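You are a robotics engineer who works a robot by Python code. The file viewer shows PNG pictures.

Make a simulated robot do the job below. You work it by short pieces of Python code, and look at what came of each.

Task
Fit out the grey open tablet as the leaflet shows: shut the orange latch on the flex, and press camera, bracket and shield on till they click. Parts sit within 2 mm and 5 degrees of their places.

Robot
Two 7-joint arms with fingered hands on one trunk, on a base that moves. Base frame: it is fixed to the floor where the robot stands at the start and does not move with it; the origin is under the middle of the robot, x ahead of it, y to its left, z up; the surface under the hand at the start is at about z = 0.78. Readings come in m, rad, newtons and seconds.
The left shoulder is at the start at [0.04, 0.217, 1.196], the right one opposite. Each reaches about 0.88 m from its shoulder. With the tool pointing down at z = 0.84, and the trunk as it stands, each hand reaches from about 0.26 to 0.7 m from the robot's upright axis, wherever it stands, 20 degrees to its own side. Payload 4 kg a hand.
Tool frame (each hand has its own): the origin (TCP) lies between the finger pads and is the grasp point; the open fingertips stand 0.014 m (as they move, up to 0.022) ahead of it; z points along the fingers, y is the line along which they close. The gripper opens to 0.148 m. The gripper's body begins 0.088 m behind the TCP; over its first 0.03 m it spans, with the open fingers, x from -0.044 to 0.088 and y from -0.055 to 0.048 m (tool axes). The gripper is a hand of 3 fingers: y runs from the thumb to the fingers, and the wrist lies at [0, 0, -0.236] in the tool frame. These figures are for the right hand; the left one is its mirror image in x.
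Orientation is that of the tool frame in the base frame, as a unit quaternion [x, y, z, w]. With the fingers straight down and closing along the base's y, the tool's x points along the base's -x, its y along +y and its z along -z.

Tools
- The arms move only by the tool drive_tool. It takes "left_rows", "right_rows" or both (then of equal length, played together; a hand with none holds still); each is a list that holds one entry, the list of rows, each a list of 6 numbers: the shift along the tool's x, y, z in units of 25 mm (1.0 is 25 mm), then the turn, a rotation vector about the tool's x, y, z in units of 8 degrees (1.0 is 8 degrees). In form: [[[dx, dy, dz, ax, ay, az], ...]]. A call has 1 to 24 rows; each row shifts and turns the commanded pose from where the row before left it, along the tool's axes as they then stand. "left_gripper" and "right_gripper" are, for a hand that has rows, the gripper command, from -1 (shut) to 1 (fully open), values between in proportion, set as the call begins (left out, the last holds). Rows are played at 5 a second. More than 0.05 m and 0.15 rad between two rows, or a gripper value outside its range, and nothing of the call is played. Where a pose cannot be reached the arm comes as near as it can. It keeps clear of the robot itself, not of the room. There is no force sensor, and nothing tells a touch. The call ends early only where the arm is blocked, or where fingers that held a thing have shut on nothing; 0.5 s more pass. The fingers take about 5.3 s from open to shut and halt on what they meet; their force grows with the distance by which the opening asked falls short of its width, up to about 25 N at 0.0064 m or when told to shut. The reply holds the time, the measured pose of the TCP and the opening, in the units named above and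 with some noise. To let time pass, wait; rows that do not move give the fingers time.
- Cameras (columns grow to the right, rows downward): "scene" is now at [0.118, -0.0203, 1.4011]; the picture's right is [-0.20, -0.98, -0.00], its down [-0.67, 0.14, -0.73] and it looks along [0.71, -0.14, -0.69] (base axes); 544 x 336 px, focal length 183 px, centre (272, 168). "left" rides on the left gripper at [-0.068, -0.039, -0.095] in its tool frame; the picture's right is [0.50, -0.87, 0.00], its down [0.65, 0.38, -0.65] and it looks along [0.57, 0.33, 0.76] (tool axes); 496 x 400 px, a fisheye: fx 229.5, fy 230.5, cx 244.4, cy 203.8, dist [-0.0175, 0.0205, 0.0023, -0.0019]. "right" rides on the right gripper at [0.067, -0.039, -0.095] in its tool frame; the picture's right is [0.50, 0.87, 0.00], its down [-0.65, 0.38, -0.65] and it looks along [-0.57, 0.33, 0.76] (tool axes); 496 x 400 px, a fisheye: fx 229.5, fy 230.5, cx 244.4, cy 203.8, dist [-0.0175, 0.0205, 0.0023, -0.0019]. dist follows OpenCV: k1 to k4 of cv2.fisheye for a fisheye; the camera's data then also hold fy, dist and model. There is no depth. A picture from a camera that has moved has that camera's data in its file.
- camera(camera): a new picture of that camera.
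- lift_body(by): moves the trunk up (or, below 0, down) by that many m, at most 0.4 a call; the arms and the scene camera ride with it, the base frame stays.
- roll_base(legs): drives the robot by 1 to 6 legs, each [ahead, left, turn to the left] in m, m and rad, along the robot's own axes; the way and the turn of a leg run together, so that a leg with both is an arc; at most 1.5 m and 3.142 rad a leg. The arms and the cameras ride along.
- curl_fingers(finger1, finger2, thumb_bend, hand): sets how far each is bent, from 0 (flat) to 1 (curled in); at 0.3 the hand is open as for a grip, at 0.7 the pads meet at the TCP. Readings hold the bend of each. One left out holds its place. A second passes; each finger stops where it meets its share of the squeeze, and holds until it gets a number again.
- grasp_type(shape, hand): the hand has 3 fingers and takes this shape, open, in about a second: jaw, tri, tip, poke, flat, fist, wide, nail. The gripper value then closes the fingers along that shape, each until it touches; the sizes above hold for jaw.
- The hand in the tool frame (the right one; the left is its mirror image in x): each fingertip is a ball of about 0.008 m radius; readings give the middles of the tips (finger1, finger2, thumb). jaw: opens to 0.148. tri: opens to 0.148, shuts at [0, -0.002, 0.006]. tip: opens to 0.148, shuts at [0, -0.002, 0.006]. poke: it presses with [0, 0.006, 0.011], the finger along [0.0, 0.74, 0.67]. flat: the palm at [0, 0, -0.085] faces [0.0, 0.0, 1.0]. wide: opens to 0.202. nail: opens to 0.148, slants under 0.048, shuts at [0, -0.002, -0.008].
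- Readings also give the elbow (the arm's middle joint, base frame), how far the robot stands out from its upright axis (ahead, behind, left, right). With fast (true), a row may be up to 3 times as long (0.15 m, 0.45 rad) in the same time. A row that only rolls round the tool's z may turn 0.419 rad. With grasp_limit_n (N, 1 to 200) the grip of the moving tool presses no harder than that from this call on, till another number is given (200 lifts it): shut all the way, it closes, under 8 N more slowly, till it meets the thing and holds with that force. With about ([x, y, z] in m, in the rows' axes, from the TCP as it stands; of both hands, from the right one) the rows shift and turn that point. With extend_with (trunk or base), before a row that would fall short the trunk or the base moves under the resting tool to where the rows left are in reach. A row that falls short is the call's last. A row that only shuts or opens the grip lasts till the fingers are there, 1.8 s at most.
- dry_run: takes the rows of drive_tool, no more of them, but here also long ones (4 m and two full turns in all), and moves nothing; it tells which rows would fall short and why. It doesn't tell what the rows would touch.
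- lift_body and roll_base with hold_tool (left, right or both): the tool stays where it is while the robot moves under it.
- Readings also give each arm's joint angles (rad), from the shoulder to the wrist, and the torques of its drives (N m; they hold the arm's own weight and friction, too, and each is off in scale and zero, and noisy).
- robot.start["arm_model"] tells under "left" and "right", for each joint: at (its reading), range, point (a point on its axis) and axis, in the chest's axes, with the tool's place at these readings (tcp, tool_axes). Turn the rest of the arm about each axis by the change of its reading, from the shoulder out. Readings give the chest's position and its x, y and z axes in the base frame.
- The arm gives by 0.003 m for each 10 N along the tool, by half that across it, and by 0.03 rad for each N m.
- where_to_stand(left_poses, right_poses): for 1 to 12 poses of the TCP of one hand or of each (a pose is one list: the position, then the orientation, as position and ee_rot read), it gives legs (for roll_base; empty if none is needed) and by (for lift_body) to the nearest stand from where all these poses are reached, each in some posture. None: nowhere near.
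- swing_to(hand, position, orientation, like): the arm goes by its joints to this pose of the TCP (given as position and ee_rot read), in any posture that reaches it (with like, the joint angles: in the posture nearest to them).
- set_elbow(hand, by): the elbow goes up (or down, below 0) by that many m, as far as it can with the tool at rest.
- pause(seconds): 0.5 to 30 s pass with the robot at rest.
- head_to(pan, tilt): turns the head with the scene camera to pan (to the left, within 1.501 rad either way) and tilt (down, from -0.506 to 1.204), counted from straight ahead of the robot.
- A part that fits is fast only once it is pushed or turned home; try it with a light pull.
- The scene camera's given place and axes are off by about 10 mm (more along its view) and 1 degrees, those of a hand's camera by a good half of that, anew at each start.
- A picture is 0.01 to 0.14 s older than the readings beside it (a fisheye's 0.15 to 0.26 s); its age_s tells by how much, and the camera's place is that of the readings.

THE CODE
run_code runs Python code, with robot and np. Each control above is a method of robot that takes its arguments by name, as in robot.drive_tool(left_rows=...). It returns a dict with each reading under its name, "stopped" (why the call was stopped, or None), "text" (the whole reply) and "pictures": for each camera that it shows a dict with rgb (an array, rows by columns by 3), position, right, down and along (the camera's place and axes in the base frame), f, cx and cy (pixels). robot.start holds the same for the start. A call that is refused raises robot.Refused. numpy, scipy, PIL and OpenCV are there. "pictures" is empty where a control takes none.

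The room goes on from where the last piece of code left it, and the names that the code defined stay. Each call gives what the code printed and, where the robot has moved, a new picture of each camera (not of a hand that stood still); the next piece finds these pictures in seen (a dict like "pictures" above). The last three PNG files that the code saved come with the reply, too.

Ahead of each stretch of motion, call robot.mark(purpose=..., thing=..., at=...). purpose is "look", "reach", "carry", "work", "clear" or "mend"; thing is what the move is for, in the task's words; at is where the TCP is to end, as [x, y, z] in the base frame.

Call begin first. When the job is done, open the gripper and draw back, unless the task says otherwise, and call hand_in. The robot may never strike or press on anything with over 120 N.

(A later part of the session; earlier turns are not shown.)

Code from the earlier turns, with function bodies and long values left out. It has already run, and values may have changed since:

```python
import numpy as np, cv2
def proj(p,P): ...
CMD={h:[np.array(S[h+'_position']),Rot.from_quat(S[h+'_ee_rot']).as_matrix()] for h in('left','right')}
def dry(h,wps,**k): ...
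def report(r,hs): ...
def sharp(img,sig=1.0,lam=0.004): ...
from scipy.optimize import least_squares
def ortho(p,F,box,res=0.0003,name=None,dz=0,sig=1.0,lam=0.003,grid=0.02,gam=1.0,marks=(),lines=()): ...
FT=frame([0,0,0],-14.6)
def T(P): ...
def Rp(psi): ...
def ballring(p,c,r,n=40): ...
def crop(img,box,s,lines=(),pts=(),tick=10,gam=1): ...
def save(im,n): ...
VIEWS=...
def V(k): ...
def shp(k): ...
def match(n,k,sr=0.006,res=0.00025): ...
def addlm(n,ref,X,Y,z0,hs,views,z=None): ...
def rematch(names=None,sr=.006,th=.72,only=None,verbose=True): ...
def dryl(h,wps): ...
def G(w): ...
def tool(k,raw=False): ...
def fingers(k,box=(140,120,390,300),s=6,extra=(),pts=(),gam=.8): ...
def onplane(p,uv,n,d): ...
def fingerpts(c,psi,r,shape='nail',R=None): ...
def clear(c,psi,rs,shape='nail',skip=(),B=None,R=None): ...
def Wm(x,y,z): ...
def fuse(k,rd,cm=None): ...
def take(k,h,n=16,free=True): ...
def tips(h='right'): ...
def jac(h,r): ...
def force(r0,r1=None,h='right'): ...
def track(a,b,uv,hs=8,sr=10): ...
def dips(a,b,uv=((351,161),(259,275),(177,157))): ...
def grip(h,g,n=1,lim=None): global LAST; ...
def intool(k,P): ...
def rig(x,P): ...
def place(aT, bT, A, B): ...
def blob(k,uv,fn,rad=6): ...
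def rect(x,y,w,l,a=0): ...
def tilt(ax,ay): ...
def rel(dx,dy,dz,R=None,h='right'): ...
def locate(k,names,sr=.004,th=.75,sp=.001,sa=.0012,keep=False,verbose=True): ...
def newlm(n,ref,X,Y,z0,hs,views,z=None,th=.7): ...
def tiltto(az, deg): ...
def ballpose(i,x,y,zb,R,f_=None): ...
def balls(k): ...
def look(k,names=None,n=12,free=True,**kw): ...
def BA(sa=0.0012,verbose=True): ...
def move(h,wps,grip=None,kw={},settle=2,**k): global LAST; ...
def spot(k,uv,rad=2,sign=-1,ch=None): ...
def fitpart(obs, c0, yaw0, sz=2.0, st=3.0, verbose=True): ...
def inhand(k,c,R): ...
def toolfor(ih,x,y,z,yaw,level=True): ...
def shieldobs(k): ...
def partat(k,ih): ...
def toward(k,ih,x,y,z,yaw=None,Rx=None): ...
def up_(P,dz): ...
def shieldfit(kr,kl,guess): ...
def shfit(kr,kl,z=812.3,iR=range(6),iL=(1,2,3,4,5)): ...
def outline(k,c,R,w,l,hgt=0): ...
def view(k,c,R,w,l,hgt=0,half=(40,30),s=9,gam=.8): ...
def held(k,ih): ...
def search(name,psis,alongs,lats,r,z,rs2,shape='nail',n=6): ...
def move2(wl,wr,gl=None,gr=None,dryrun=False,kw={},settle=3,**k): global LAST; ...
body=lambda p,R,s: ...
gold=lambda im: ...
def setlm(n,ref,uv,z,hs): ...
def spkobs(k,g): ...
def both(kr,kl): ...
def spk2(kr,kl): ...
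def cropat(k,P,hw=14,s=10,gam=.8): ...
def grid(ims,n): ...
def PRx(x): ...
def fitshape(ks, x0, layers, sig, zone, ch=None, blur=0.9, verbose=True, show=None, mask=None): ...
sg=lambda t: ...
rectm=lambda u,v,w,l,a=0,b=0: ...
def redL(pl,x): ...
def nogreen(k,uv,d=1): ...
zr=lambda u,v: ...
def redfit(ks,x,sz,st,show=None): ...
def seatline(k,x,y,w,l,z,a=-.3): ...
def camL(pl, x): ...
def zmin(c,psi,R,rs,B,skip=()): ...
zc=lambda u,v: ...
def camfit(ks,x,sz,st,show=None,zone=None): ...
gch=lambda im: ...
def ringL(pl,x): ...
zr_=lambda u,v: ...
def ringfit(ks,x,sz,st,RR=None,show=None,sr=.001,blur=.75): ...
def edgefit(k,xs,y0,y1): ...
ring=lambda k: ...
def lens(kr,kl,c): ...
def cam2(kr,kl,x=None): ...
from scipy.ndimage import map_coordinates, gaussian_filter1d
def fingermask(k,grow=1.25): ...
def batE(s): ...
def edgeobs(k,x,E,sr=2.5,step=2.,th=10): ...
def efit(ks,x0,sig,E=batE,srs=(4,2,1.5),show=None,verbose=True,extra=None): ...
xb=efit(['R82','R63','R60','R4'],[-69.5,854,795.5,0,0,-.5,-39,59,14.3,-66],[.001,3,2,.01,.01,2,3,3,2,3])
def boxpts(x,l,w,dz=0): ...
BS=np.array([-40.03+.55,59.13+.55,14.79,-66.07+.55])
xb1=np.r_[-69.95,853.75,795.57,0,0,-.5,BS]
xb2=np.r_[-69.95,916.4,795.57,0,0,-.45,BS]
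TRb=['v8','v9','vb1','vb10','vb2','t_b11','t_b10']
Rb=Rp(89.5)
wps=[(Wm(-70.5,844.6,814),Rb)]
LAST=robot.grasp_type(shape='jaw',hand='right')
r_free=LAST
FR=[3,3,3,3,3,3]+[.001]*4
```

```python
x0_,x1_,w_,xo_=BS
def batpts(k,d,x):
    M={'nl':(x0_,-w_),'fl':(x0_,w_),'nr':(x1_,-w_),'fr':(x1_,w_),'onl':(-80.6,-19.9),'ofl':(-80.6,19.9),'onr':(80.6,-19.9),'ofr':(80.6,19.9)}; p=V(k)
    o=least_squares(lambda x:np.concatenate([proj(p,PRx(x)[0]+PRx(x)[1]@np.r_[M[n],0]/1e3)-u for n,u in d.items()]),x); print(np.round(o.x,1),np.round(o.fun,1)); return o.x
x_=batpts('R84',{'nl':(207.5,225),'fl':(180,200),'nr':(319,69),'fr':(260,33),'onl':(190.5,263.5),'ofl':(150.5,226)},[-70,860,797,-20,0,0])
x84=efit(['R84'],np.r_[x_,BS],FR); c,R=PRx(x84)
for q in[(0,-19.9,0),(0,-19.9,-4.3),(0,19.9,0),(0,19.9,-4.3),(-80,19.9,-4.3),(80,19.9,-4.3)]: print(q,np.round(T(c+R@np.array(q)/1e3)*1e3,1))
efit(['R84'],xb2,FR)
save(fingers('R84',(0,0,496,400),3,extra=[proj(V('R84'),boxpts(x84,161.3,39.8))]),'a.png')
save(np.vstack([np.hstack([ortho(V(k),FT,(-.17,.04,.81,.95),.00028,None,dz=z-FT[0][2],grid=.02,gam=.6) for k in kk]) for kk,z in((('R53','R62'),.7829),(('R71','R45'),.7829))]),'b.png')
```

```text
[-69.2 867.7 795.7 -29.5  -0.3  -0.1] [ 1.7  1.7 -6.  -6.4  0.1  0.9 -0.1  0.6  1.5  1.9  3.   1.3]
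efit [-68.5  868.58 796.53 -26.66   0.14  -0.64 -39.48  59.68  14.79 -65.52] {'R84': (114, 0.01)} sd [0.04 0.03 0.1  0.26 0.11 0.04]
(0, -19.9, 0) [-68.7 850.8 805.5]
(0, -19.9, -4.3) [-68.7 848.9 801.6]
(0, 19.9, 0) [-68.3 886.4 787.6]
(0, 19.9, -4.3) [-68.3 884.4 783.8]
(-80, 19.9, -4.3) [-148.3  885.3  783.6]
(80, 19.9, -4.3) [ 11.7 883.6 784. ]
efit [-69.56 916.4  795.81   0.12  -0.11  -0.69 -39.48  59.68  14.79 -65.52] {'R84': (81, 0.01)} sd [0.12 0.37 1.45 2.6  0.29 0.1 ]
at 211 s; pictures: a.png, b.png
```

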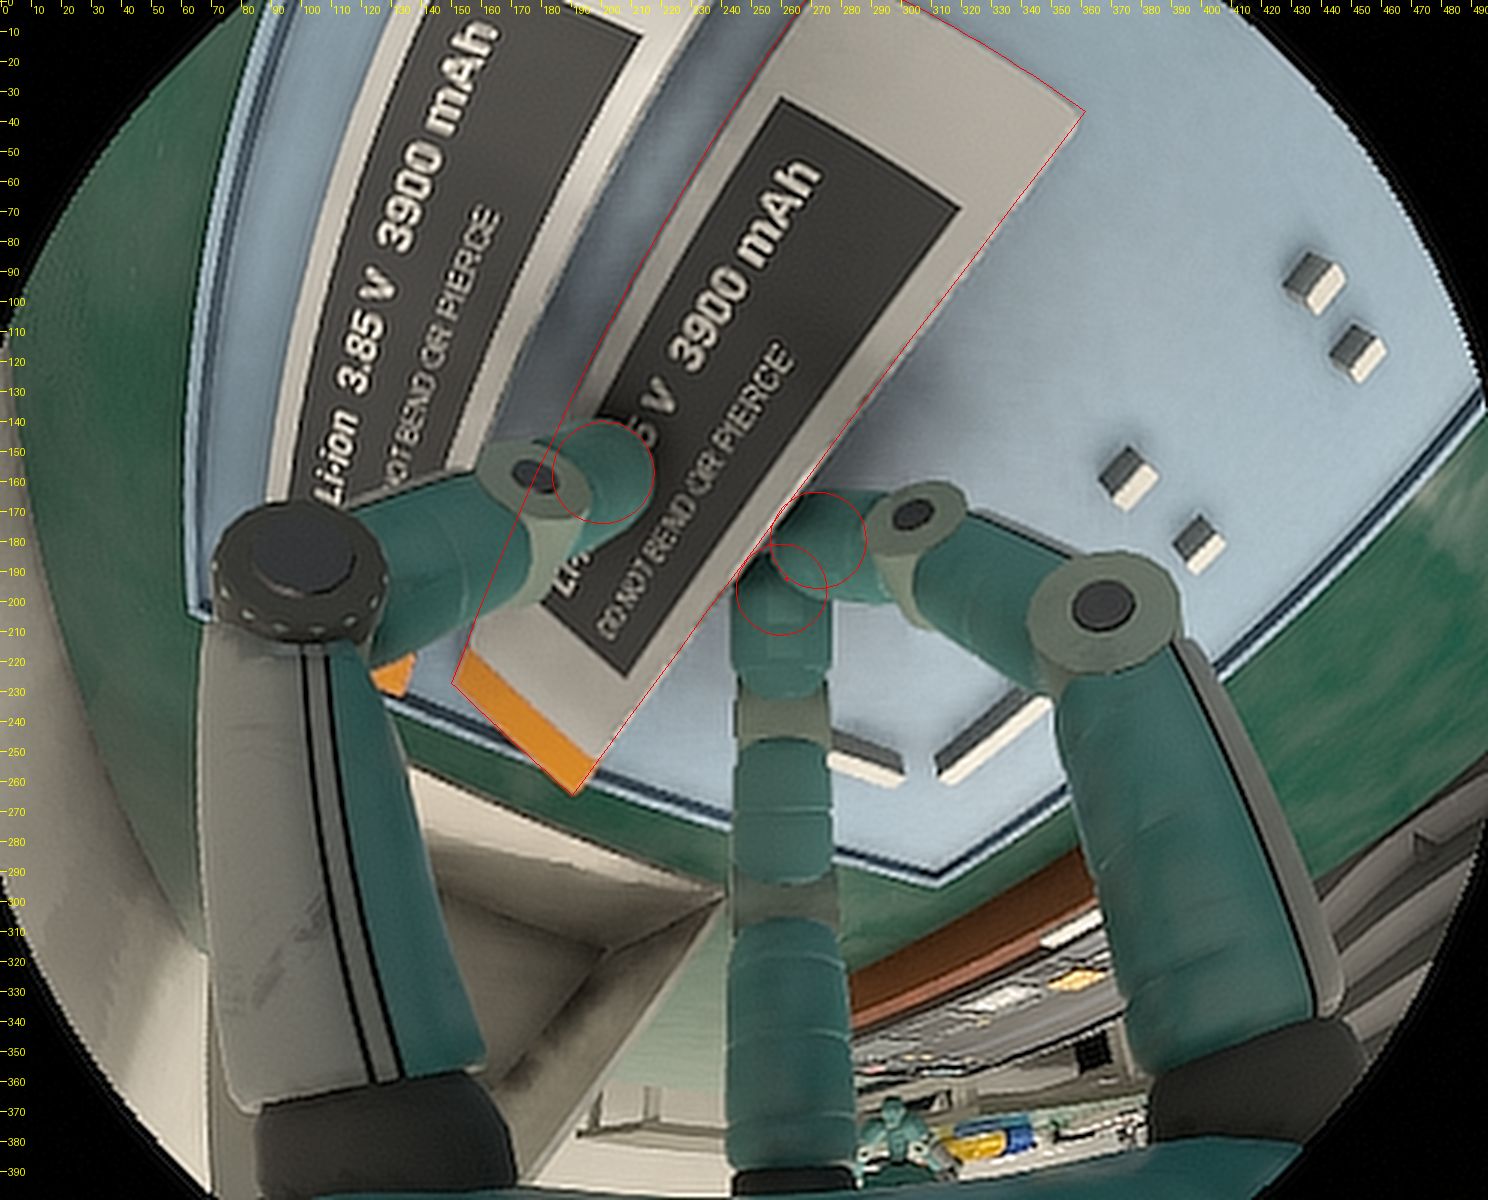

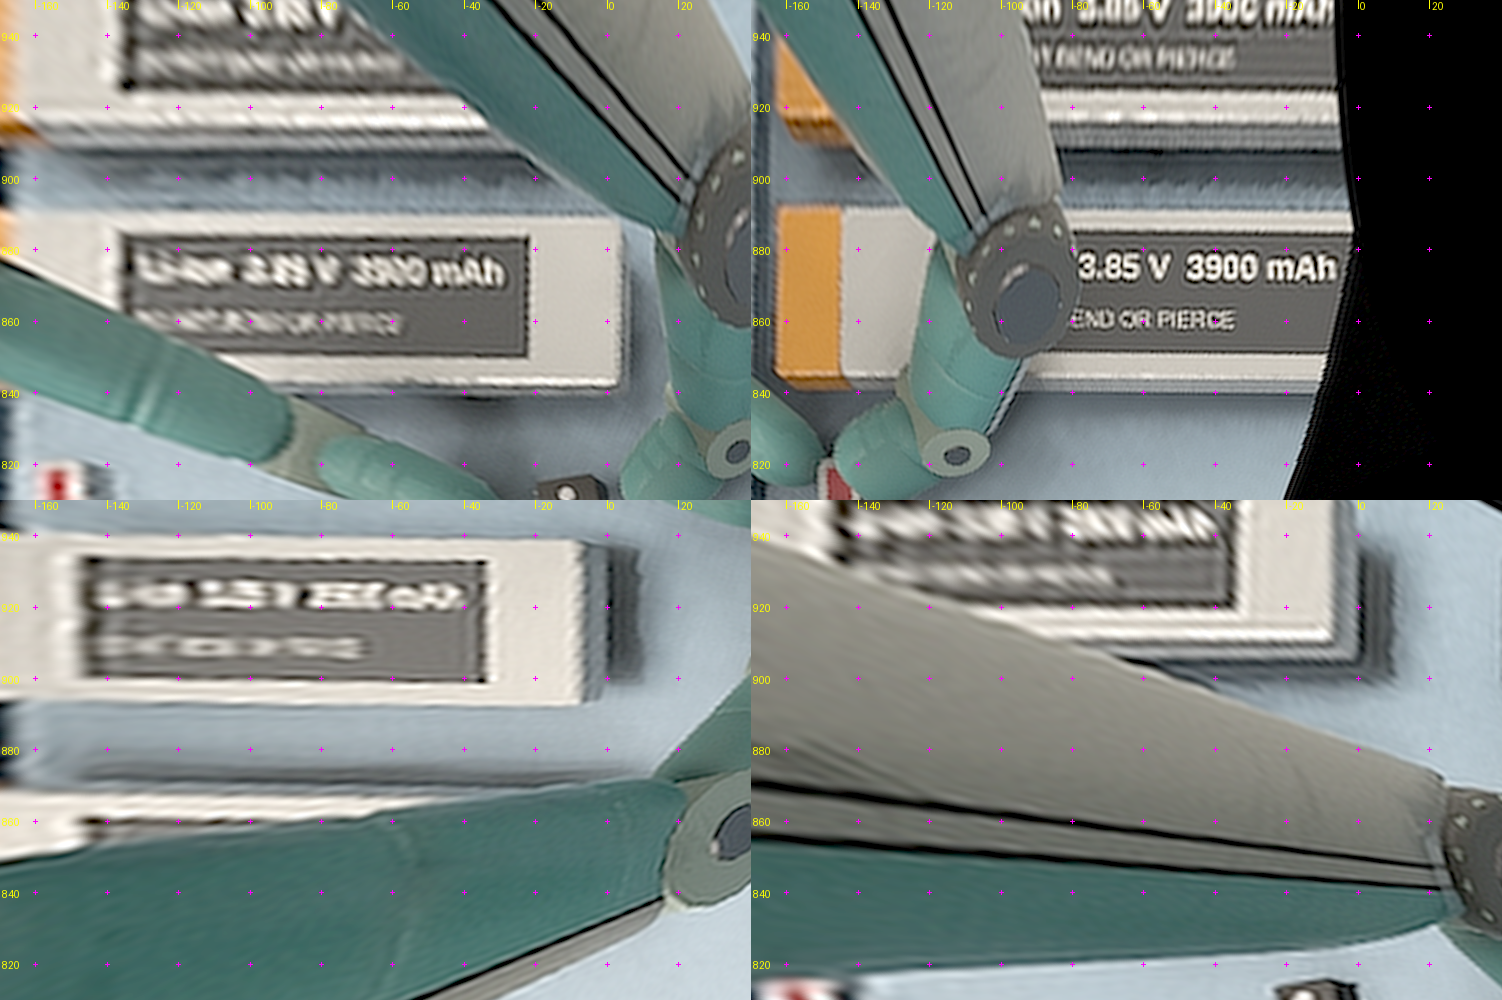

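```python
robot.mark(purpose='mend',thing='battery',at=[float(x) for x in CMD['right'][0]+Wm(0,-15,3.8)])
LAST=robot.curl_fingers(finger1=.56,finger2=.56,hand='right'); report(LAST,['right']); tips(); force(r_free)
look('R85',TRb,free=False,sp=.002,sa=.002); x85=efit(['R85'],x84,FR); print(balls('R85'))
if abs(x85[3]-x84[3])<4:
    move('right',[rel(0,-3.5,2),rel(0,-8,3.5),rel(0,-15,3.8)],n=8,settle=2); tips(); force(r_free)
    look('R86',TRb,free=False,sp=.002,sa=.002); print(balls('R86'))
    ortho(V('R86'),FT,(-.16,.02,.815,.945),.00014,'a.png',dz=.7956-FT[0][2],grid=.01,lines=[T(boxpts(x_,161.3,39.8)) for x_ in(xb1,xb2)]);
```

```text
t 212.1 stopped None
right [ 0.8341 -0.1439  0.8053] err mm [-1.   0.8  1.1] rot err deg [ 0.46 -0.22  0.24] open 0.0279 q [1.388, 1.0, -1.522, 1.478, -2.197, 1.735, 0.717] tq [15.39, 3.64, 5.38, 0.64, 0.26, 0.27, -0.19]
tips r [17.6 17.6 32.4] z [4.3 4.3 4.1] bend [0.66, 0.66, 0.55] open 0.0279
force on hand [0.2 1.5 2.5] resid [-0.07  0.53 -0.01  0.43 -0.02 -0.06  0.04]
R85 cam [-70.8 844.  803.9] read [-71.  844.6 805. ] cmd [-70.5 844.6 804.2] rot [0.14 0.36 0.23]
R85 tool [-71.5  844.38 803.72] vc [-0.6  0.1 -0.6] [ 0.2 -0.4  0.2] ['v8', 'vb10', 't_b11', 't_b10'] rms 0.12
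efit [-68.64 868.04 796.78 -27.79   0.1   -0.62 -39.48  59.68  14.79 -65.52] {'R85': (114, 0.09)} sd [0.04 0.03 0.1  0.26 0.11 0.04]
[[-56.6 835.1 791.3]
 [-86.5 835.2 791.5]
 [-71.4 876.8 791.7]]
t 214.3 stopped None
right [ 0.8202 -0.1401  0.8088] err mm [-0.4  0.8  0.8] rot err deg [ 0.37 -0.29  0.24] open 0.041 q [1.389, 1.019, -1.52, 1.55, -2.208, 1.749, 0.764] tq [15.11, 3.82, 5.7, 0.13, 0.18, 0.18, -0.24]
tips r [33.9 33.2 31.4] z [5.5 5.9 4.1] bend [0.56, 0.56, 0.55] open 0.041
force on hand [0.2 0.9 2.5] resid [-0.53  0.55  0.26  0.09  0.04 -0.05 -0.01]
R86 cam [-71.3 829.2 808.4] read [-71.2 830.2 808.5] cmd [-70.5 829.6 808. ] rot [0.22 0.49 0.18]
R86 tool [-70.52 830.1  808.14] vc [ 0.7  0.5 -0.3] [-0.1 -0.1 -0. ] ['vb10', 't_b10'] rms 0.04
[[-41.7 812.5 794.3]
 [-99.3 813.5 794.4]
 [-70.5 861.5 796.2]]
at 214 s; pictures: scene, right, a.png
```

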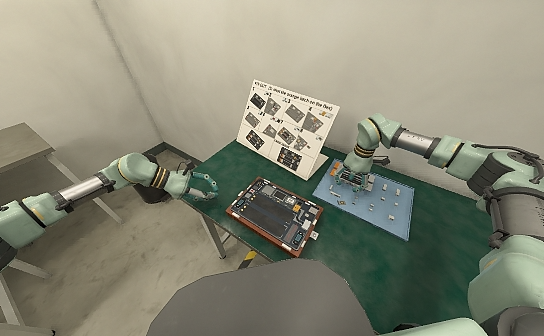

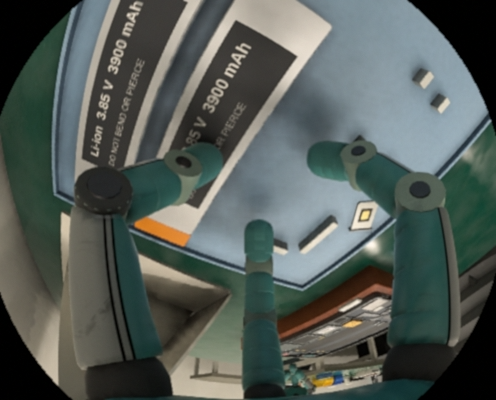

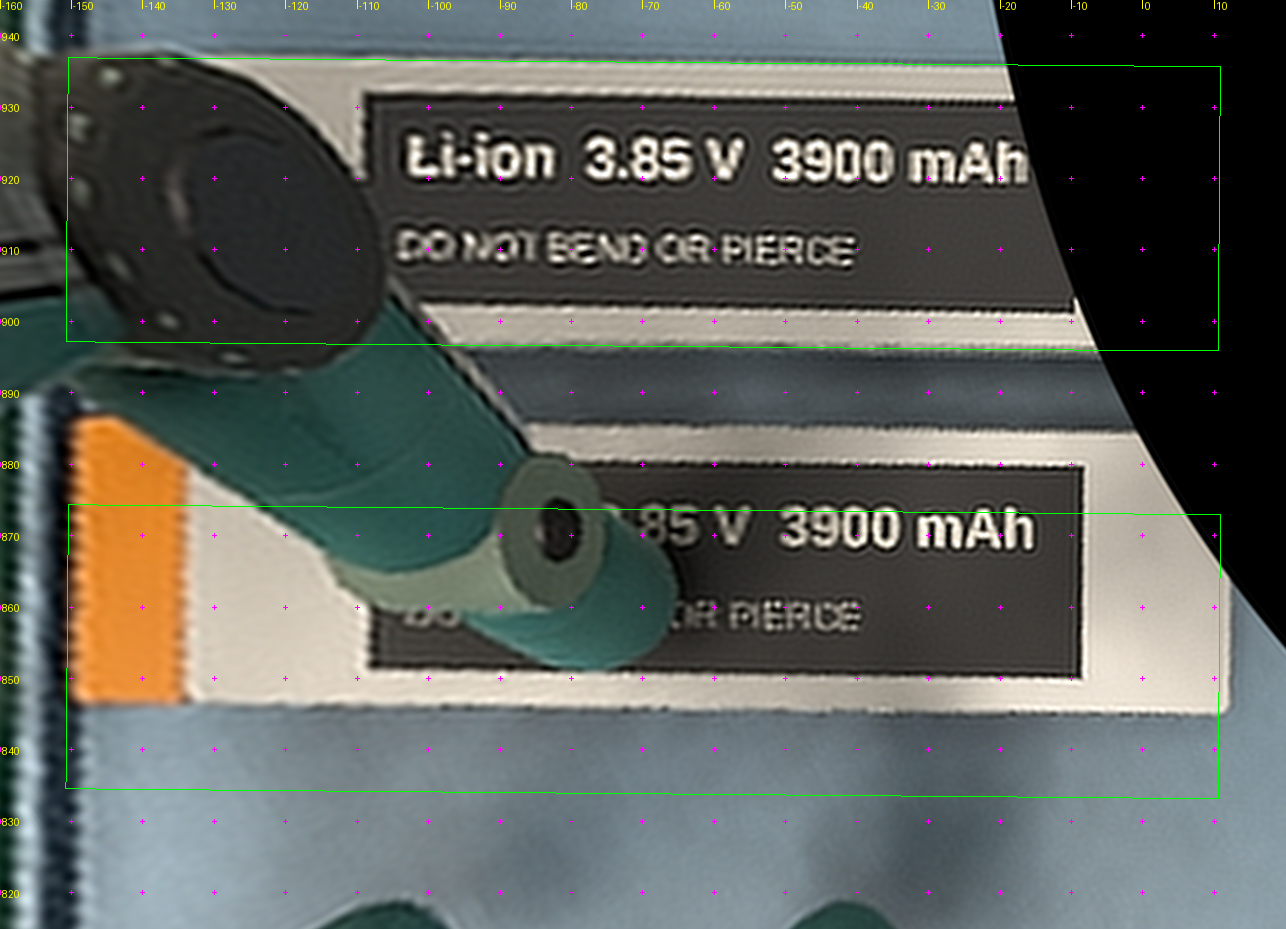

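```python
x86=efit(['R86'],np.r_[-68.6,865.7,795.6,0,0,-.6,BS],FR)
robot.mark(purpose='mend',thing='battery',at=[float(x) for x in Wm(-69.5,885,808)])
move('right',[rel(0,4,7)],n=2,settle=0)
LAST=robot.grasp_type(shape='nail',hand='right'); tips(); r_free=LAST
move('right',[(Wm(-69.5,897.5,814),Rb),(Wm(-69.5,898,807.5),Rb)],n=6,settle=1); force(r_free); r1=LAST
move('right',[rel(0,-13,0)],n=5,settle=2); tips(); force(r_free); force(r1)
look('R87',TRb,free=False,sp=.002,sa=.002); print(balls('R87'))
ortho(V('R87'),FT,(-.16,.02,.815,.945),.00014,'a.png',dz=.7956-FT[0][2],grid=.01,lines=[T(boxpts(x_,161.3,39.8)) for x_ in(xb1,xb2)]);
```

```text
efit [-68.17 865.69 796.17  -0.2    0.04  -0.7  -39.48  59.68  14.79 -65.52] {'R86': (106, 0.01)} sd [0.04 0.03 0.09 0.41 0.09 0.04]
t 215.1 stopped None
right [ 0.8225 -0.1416  0.8137] err mm [-2.   0.3 -1.3] rot err deg [ 0.39 -0.13  0.24] open 0.0406 q [1.403, 1.018, -1.522, 1.538, -2.203, 1.763, 0.745] tq [16.65, 2.98, 6.35, -0.07, -0.04, 0.13, -0.2]
tips r [80.8 79.4 81.1] z [7.1 6.  7.4] bend [0.31, 0.31, 0.32] open 0.1407
t 217.7 stopped None
right [ 0.8847 -0.1594  0.8095] err mm [-1.8 -0.3  2. ] rot err deg [ 0.39 -0.13  0.15] open 0.1475 q [1.417, 0.925, -1.536, 1.192, -2.155, 1.738, 0.503] tq [16.77, 2.65, 4.95, -0.15, -0.21, -0.1, -0.23]
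force on hand [-0.  -0.8  2.3] resid [ 1.41 -0.79 -0.9  -0.22  0.02  0.02 -0.05]
t 219.4 stopped None
right [ 0.873  -0.1545  0.8076] err mm [-0.9  1.3  0.1] rot err deg [ 0.39 -0.13  0.15] open 0.1472 q [1.412, 0.944, -1.532, 1.265, -2.166, 1.742, 0.553] tq [15.75, 2.6, 4.7, 0.26, -0.02, 0.13, -0.16]
tips r [82.4 81.6 81.8] z [5.7 5.8 6. ] bend [0.3, 0.29, 0.29] open 0.1472
force on hand [-0.2  0.4  3.3] resid [ 1.18 -0.63 -0.72 -0.05 -0.01  0.02  0.02]
force on hand [-0.2  1.2  0.9] resid [-0.25  0.13  0.15  0.17 -0.03  0.    0.07]
R87 cam [-69.  884.1 808.6] read [-70.5 885.  807.3] cmd [-69.5 885.  807.5] rot [-0.15  0.33  0.28]
R87 tool [-69.66 884.72 807.39] vc [-0.1  0.2 -0.6] [-0.8 -0.2 -0.3] ['v8', 'vb10', 't_b11', 't_b10'] rms 0.14
[[   1.2  842.7  793.4]
 [-139.7  842.8  794. ]
 [ -69.6  966.5  793.2]]
at 219 s; pictures: scene, right, a.png
```

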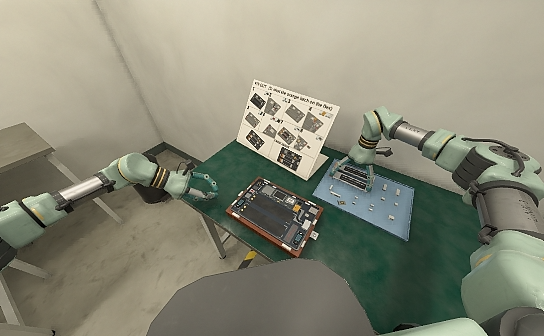

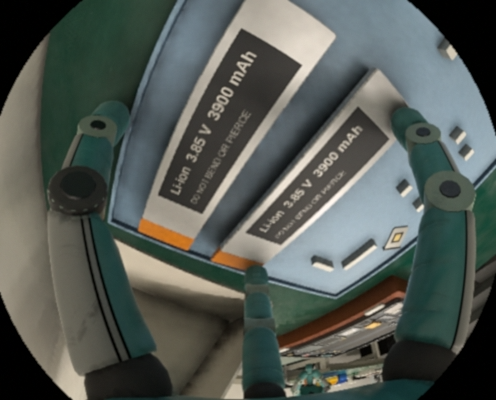

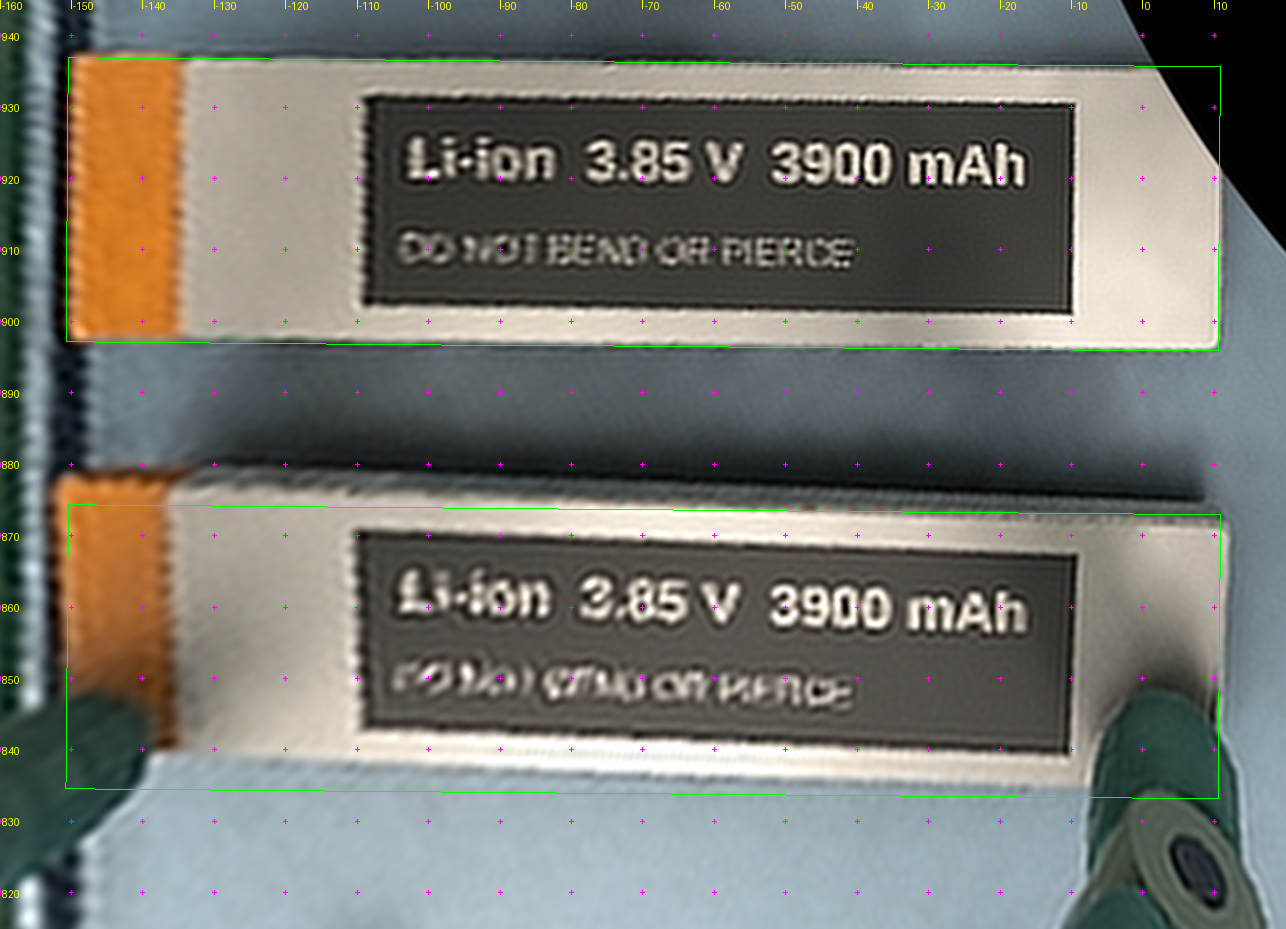

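```python
x87=efit(['R87'],np.r_[-69.5,855.5,796,8,0,-1.8,BS],[3,3,3,10,3,3]+[.001]*4); c,R=PRx(x87)
for q in[(0,-19.9,-4.5),(0,-10,-4.5),(0,0,-4.5),(0,19.9,-4.5)]: print(q,np.round(T(c+R@np.array(q)/1e3)*1e3,1))
efit(['R87'],xb2,FR)
t,Rt=tool('R87')
for f_ in LAST['right_fingertips'][:2]: print('ball to top',np.round(R.T@(t+Rt@f_-c)*1e3,1))
save(crop(sharp(VIEWS['R87'][1]['avg']),(320,50,450,150),9,[proj(V('R87'),boxpts(x87,161.3,39.8,dz)) for dz in(0,-4.5)],gam=.7),'a.png')
save(crop(sharp(VIEWS['R71'][1]['avg']),(290,230,380,290),12,[proj(V('R71'),boxpts(xb2,161.3,39.8,dz)) for dz in(0,-4.5)]+[proj(V('R71'),boxpts(xb2,145,28,-12.7))],gam=.6),'b.png')
```

```text
efit [-69.45 856.28 796.85   4.59  -0.36  -1.96 -39.48  59.68  14.79 -65.52] {'R87': (135, 0.02)} sd [0.05 0.11 0.15 0.15 0.15 0.12]
(0, -19.9, -4.5) [-70.1 836.8 790.8]
(0, -10, -4.5) [-69.8 846.7 791.6]
(0, 0, -4.5) [-69.4 856.6 792.4]
(0, 19.9, -4.5) [-68.7 876.5 794. ]
efit [-69.43 916.55 795.79   0.17  -0.06  -0.69 -39.48  59.68  14.79 -65.52] {'R87': (135, 0.08)} sd [0.04 0.02 0.08 0.3  0.09 0.03]
ball to top [ 71.1 -10.8   5.2]
ball to top [-69.7 -15.4   6.7]
at 219 s; pictures: a.png, b.png
```

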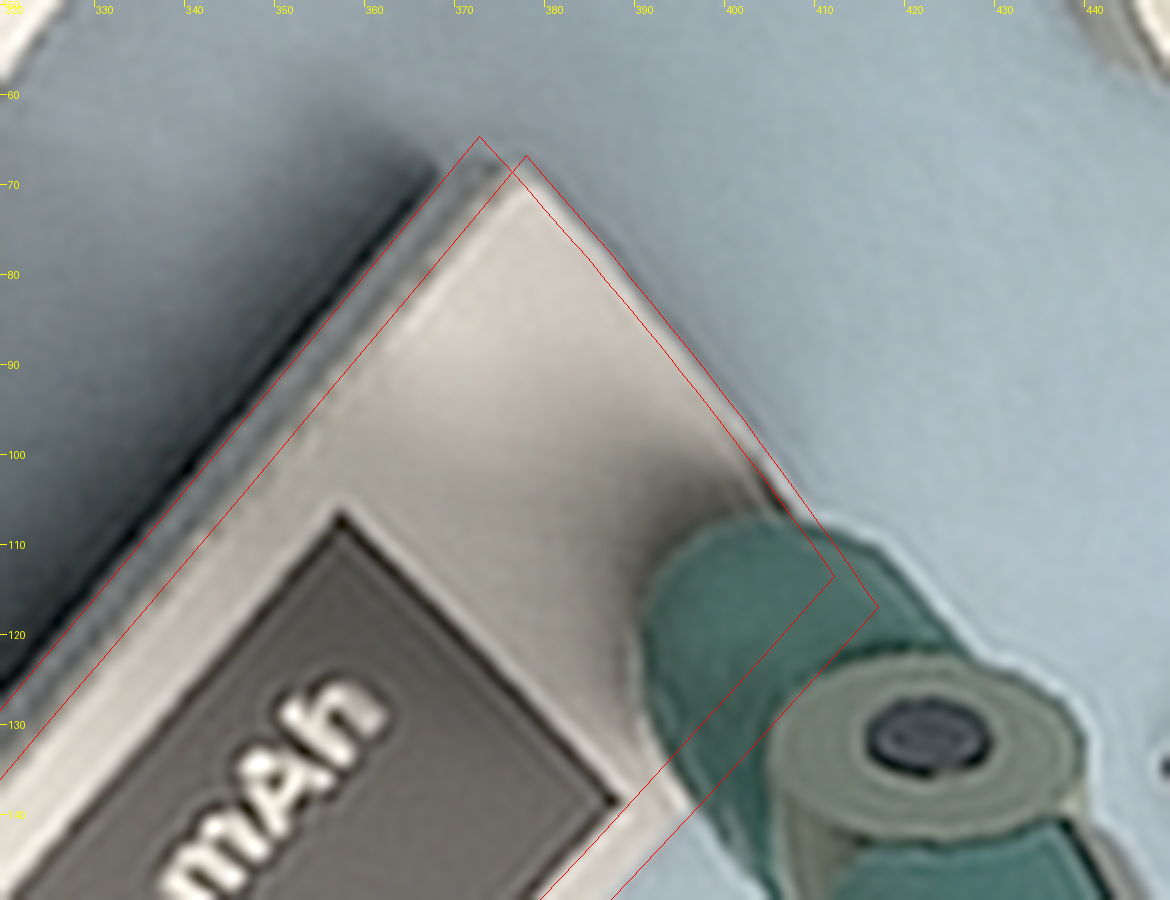

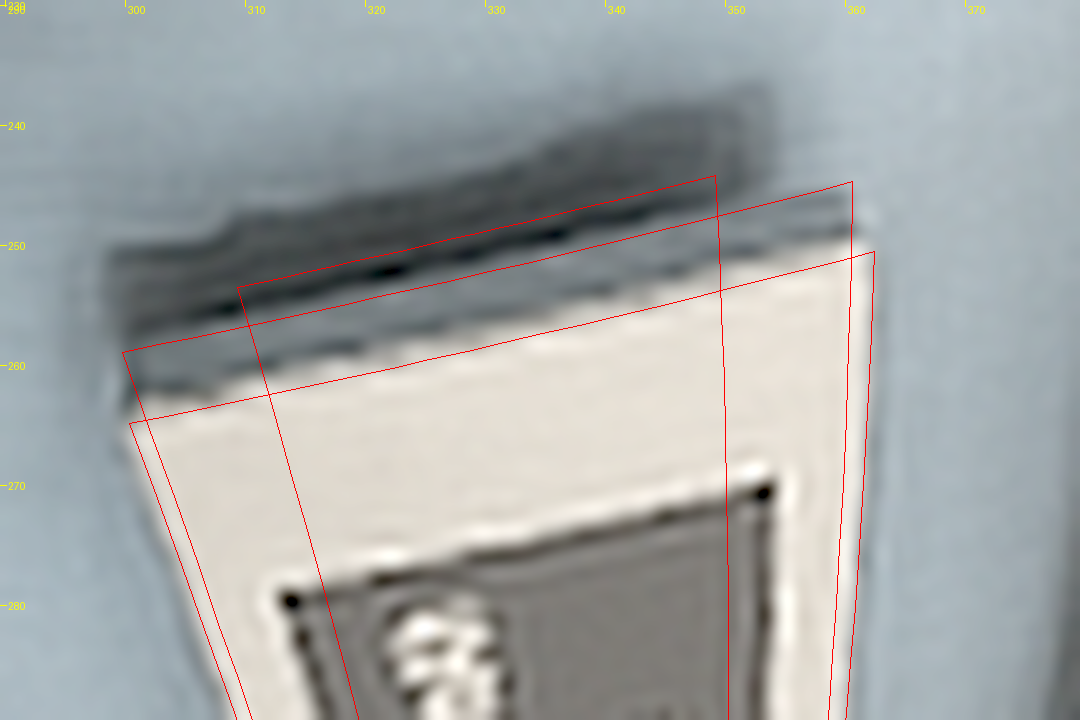

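```python
Re=Rp(118)
robot.mark(purpose='reach',thing='battery',at=[float(x) for x in Wm(-14.2,854.6,793)])
move('right',[rel(0,0,8)],n=3,settle=0)
move('right',[(Wm(-14.2,854.6,815),Re)],grip=G(0.0505),n=12,settle=7); tips(); r_free=LAST
look('R88',TRb,sp=.002,sa=.002); print(balls('R88'))
x88=efit(['R88'],np.r_[-69.5,856.4,795.7,0,0,-2,BS],FR)
def ballsin(k,x): t,Rt=tool(k); c,R=PRx(x); print('TCP in part',np.round(R.T@(t-c)*1e3,1),'balls',[np.round(R.T@(t+Rt@f_-c)*1e3,1).tolist() for f_ in VIEWS[k][1]['read']['right_fingertips']])
ballsin('R88',x88)
save(fingers('R88',(0,0,496,400),3,extra=[proj(V('R88'),boxpts(x88,161.3,39.8))]),'a.png')
```

```text
t 220.4 stopped None
right [ 0.8726 -0.1558  0.8134] err mm [-1.3  0.  -2.1] rot err deg [ 0.39 -0.13  0.24] open 0.1464 q [1.422, 0.951, -1.534, 1.278, -2.169, 1.751, 0.555] tq [18.05, 3.32, 6.02, 0.27, -0.08, 0.08, -0.14]
t 224.3 stopped None
right [ 0.8289 -0.2012  0.815 ] err mm [-1.7  0.5  0. ] rot err deg [ 0.28  0.36 -0.  ] open 0.0502 q [1.438, 1.131, -1.587, 1.522, -2.142, 1.714, 0.145] tq [14.82, 2.71, 6.42, 0.02, -0.1, 0.0, -0.16]
tips r [33.4 33.1 32.9] z [-7.6 -6.9 -7.5] bend [0.6, 0.6, 0.48] open 0.0502
R88 cam [-11.6 855.3 814.3] read [-14.2 854.1 814.7] cmd [-14.2 854.6 815. ] rot [-0.21  0.18  0.  ]
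R88 tool [-13.39 854.76 813.3 ] vc [-0.3  0.3 -1.5] [0.2 1.6 2.4] ['v8', 'v9', 'vb1', 'vb2', 't_b11', 't_b10'] rms 0.3
[[ 20.1 854.9 812.8]
 [-31.3 827.  812.4]
 [-28.9 883.8 812.7]]
efit [-69.77 856.13 795.81   0.63  -0.01  -2.17 -39.48  59.68  14.79 -65.52] {'R88': (116, 0.09)} sd [0.11 0.13 0.22 0.23 0.16 0.1 ]
TCP in part [56.4  1.  17.5] balls [[89.8, 2.4, 25.0], [39.6, -27.4, 24.9], [39.8, 29.5, 24.6]]
at 224 s; pictures: scene, right, a.png
```

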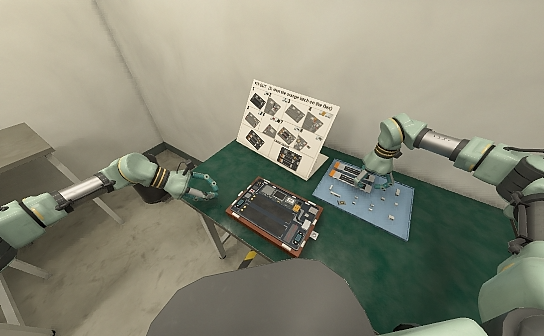

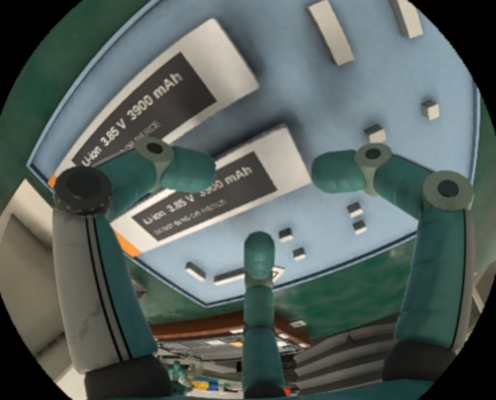

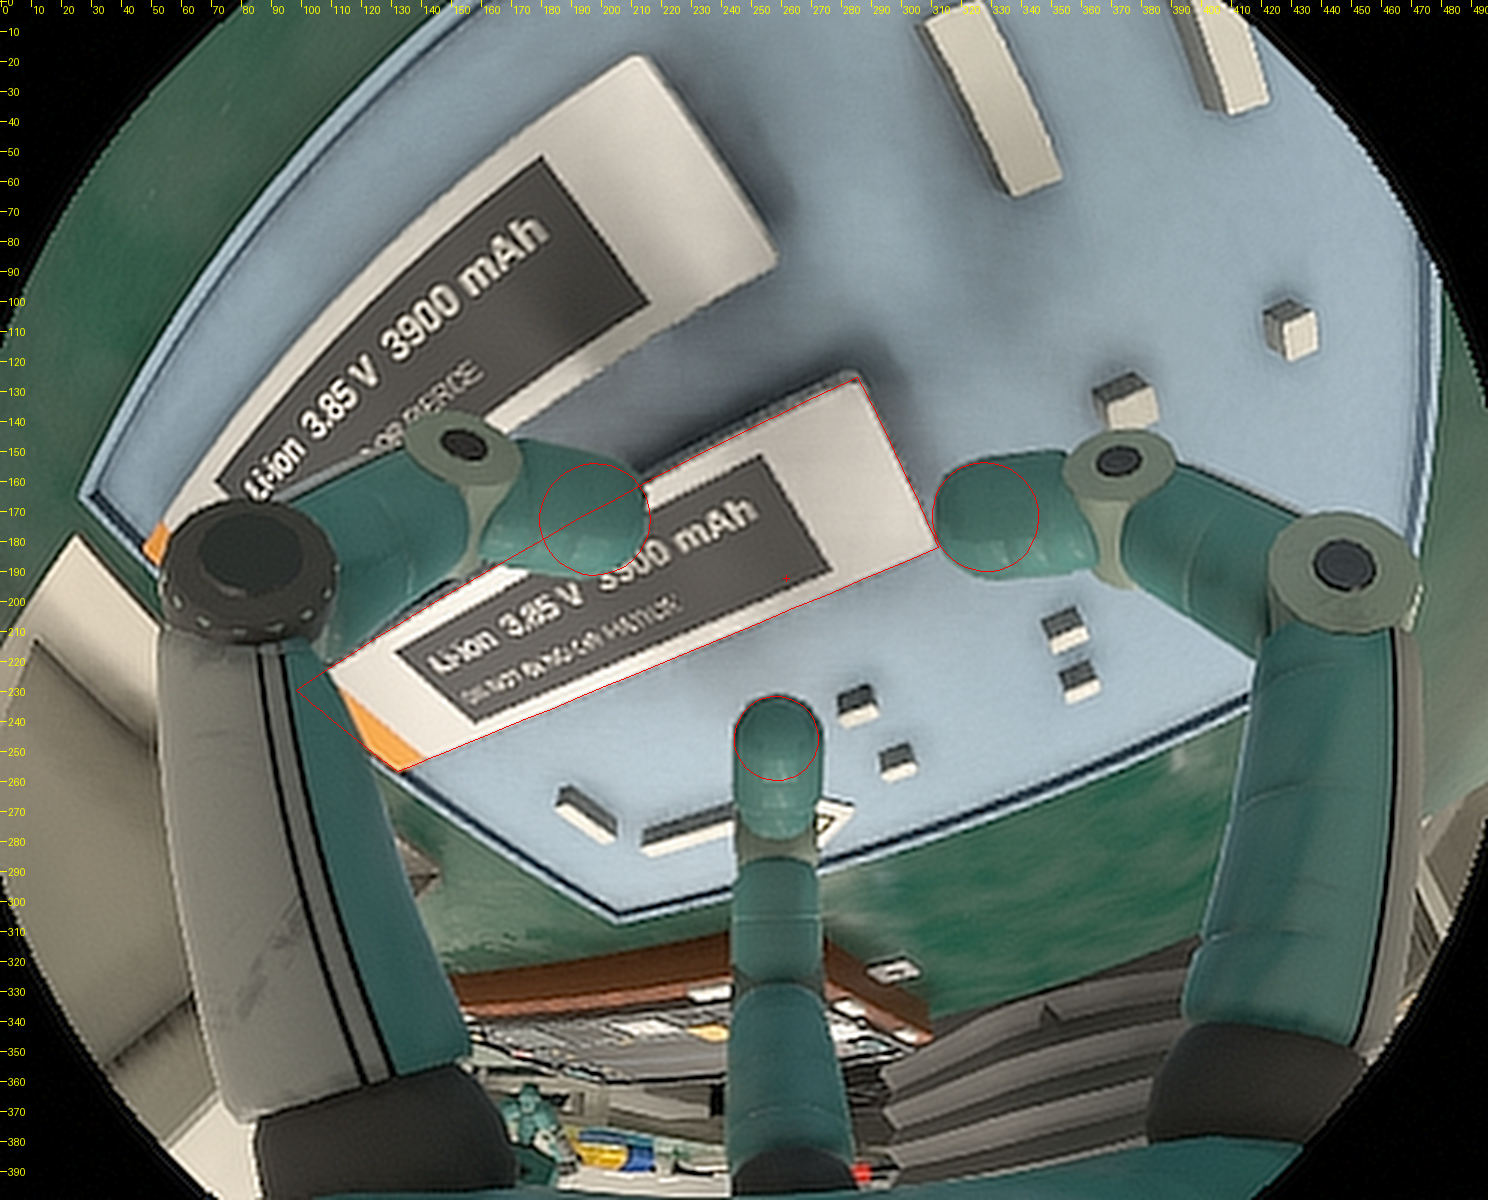

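```python
move('right',[rel(-0.8,-0.8,-21.8)],n=4,settle=3); force(r_free); r_free=LAST
look('R89',TRb,sp=.002,sa=.002)
x89=efit(['R89'],x88,[3,3,3,.2,.2,3]+[.001]*4); ballsin('R89',x89)
save(fingers('R89',(120,100,400,300),5),'a.png')
```

```text
t 225.8 stopped None
right [ 0.8292 -0.1988  0.7942] err mm [-0.8  1.9  1. ] rot err deg [ 0.32  0.04 -0.  ] open 0.0502 q [1.391, 1.117, -1.581, 1.508, -2.138, 1.662, 0.169] tq [14.47, 3.55, 6.12, 0.16, -0.11, 0.02, -0.19]
force on hand [-0.6  0.1  0.4] resid [-0.03  0.55 -0.02  0.23  0.03 -0.07 -0.03]
R89 cam [-15.7 854.6 793.7] read [-16.6 853.7 793.9] cmd [-15.  853.8 793.2] rot [-0.25  0.13 -0.06]
R89 tool [-15.92 853.47 792.88] vc [-0.4 -0.6 -0.6] [-0.8 -0.2  1.1] ['v8', 'v9', 'vb2', 't_b11', 't_b10'] rms 0.11
efit [-69.66 856.1  795.78   0.53  -0.16  -2.29 -39.48  59.68  14.79 -65.52] {'R89': (122, 0.09)} sd [0.08 0.1  0.14 0.13 0.11 0.08]
TCP in part [53.8 -0.5 -3. ] balls [[87.2, 0.9, 4.4], [37.0, -28.9, 4.3], [37.2, 28.0, 4.2]]
at 226 s; pictures: scene, right, a.png
```

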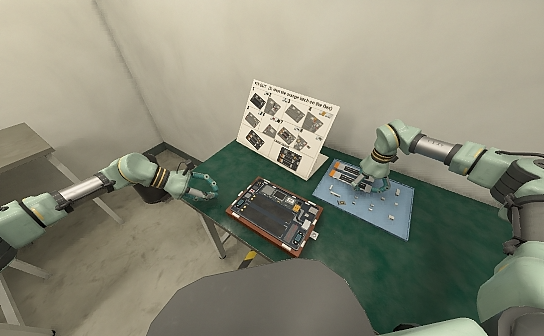

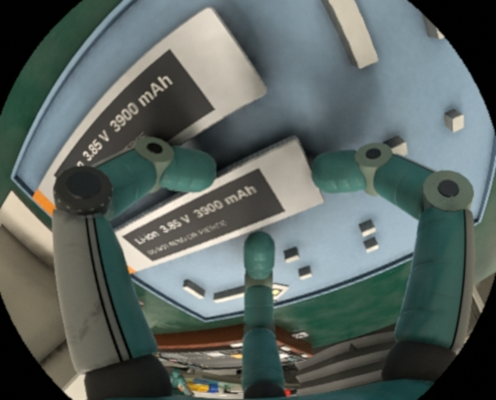

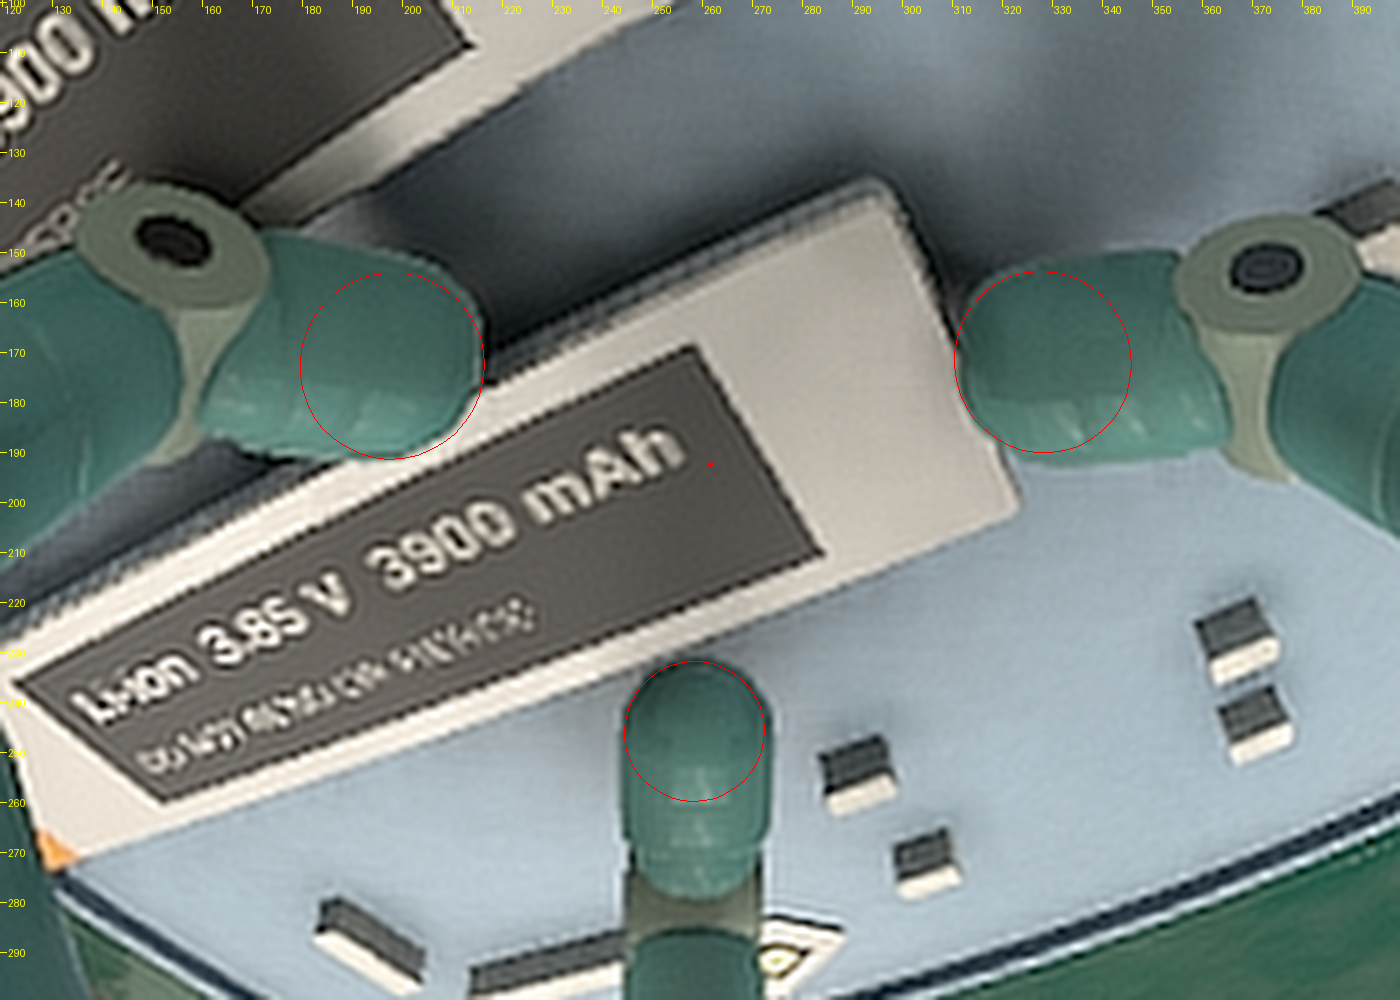

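```python
grip('right',G(0.040),3,10); force(r_free)
look('R90',TRb,free=False,sp=.002,sa=.002)
x90=efit(['R90'],x89,FR); ballsin('R90',x90)
save(fingers('R90',(120,100,400,300),5),'a.png')
```

```text
t 227.0 stopped None
right [ 0.8292 -0.199   0.7939] err mm [-0.8  1.7  0.7] rot err deg [ 0.3   0.2  -0.08] open 0.0455 q [1.389, 1.117, -1.581, 1.508, -2.138, 1.662, 0.171] tq [15.11, 3.39, 6.25, 0.09, -0.14, 0.01, -0.18]
tips r [26.9 29.5 29.6] z [-9.1 -7.6 -7.8] bend [0.65, 0.62, 0.51] open 0.0455
force on hand [ 0.  -0.1 -0.8] resid [ 0.26 -0.2  -0.13 -0.05 -0.01  0.02  0.01]
R90 cam [-15.6 854.6 793.4] read [-16.4 853.8 793.6] cmd [-15.  853.8 793.2] rot [-0.28  0.11 -0.07]
R90 tool [-15.72 853.53 792.48] vc [ 0.1 -0.7 -0.9] [-1.  -0.2  1. ] ['v8', 'v9', 'vb2', 't_b11', 't_b10'] rms 0.19
efit [-74.88 854.66 795.91   0.4   -0.38  -1.74 -39.48  59.68  14.79 -65.52] {'R90': (107, 0.09)} sd [0.16 0.18 0.25 0.26 0.19 0.14]
TCP in part [59.1  0.6 -3.8] balls [[86.1, 0.8, 5.1], [45.4, -25.3, 4.2], [44.0, 26.1, 3.8]]
at 227 s; pictures: scene, right, a.png
```

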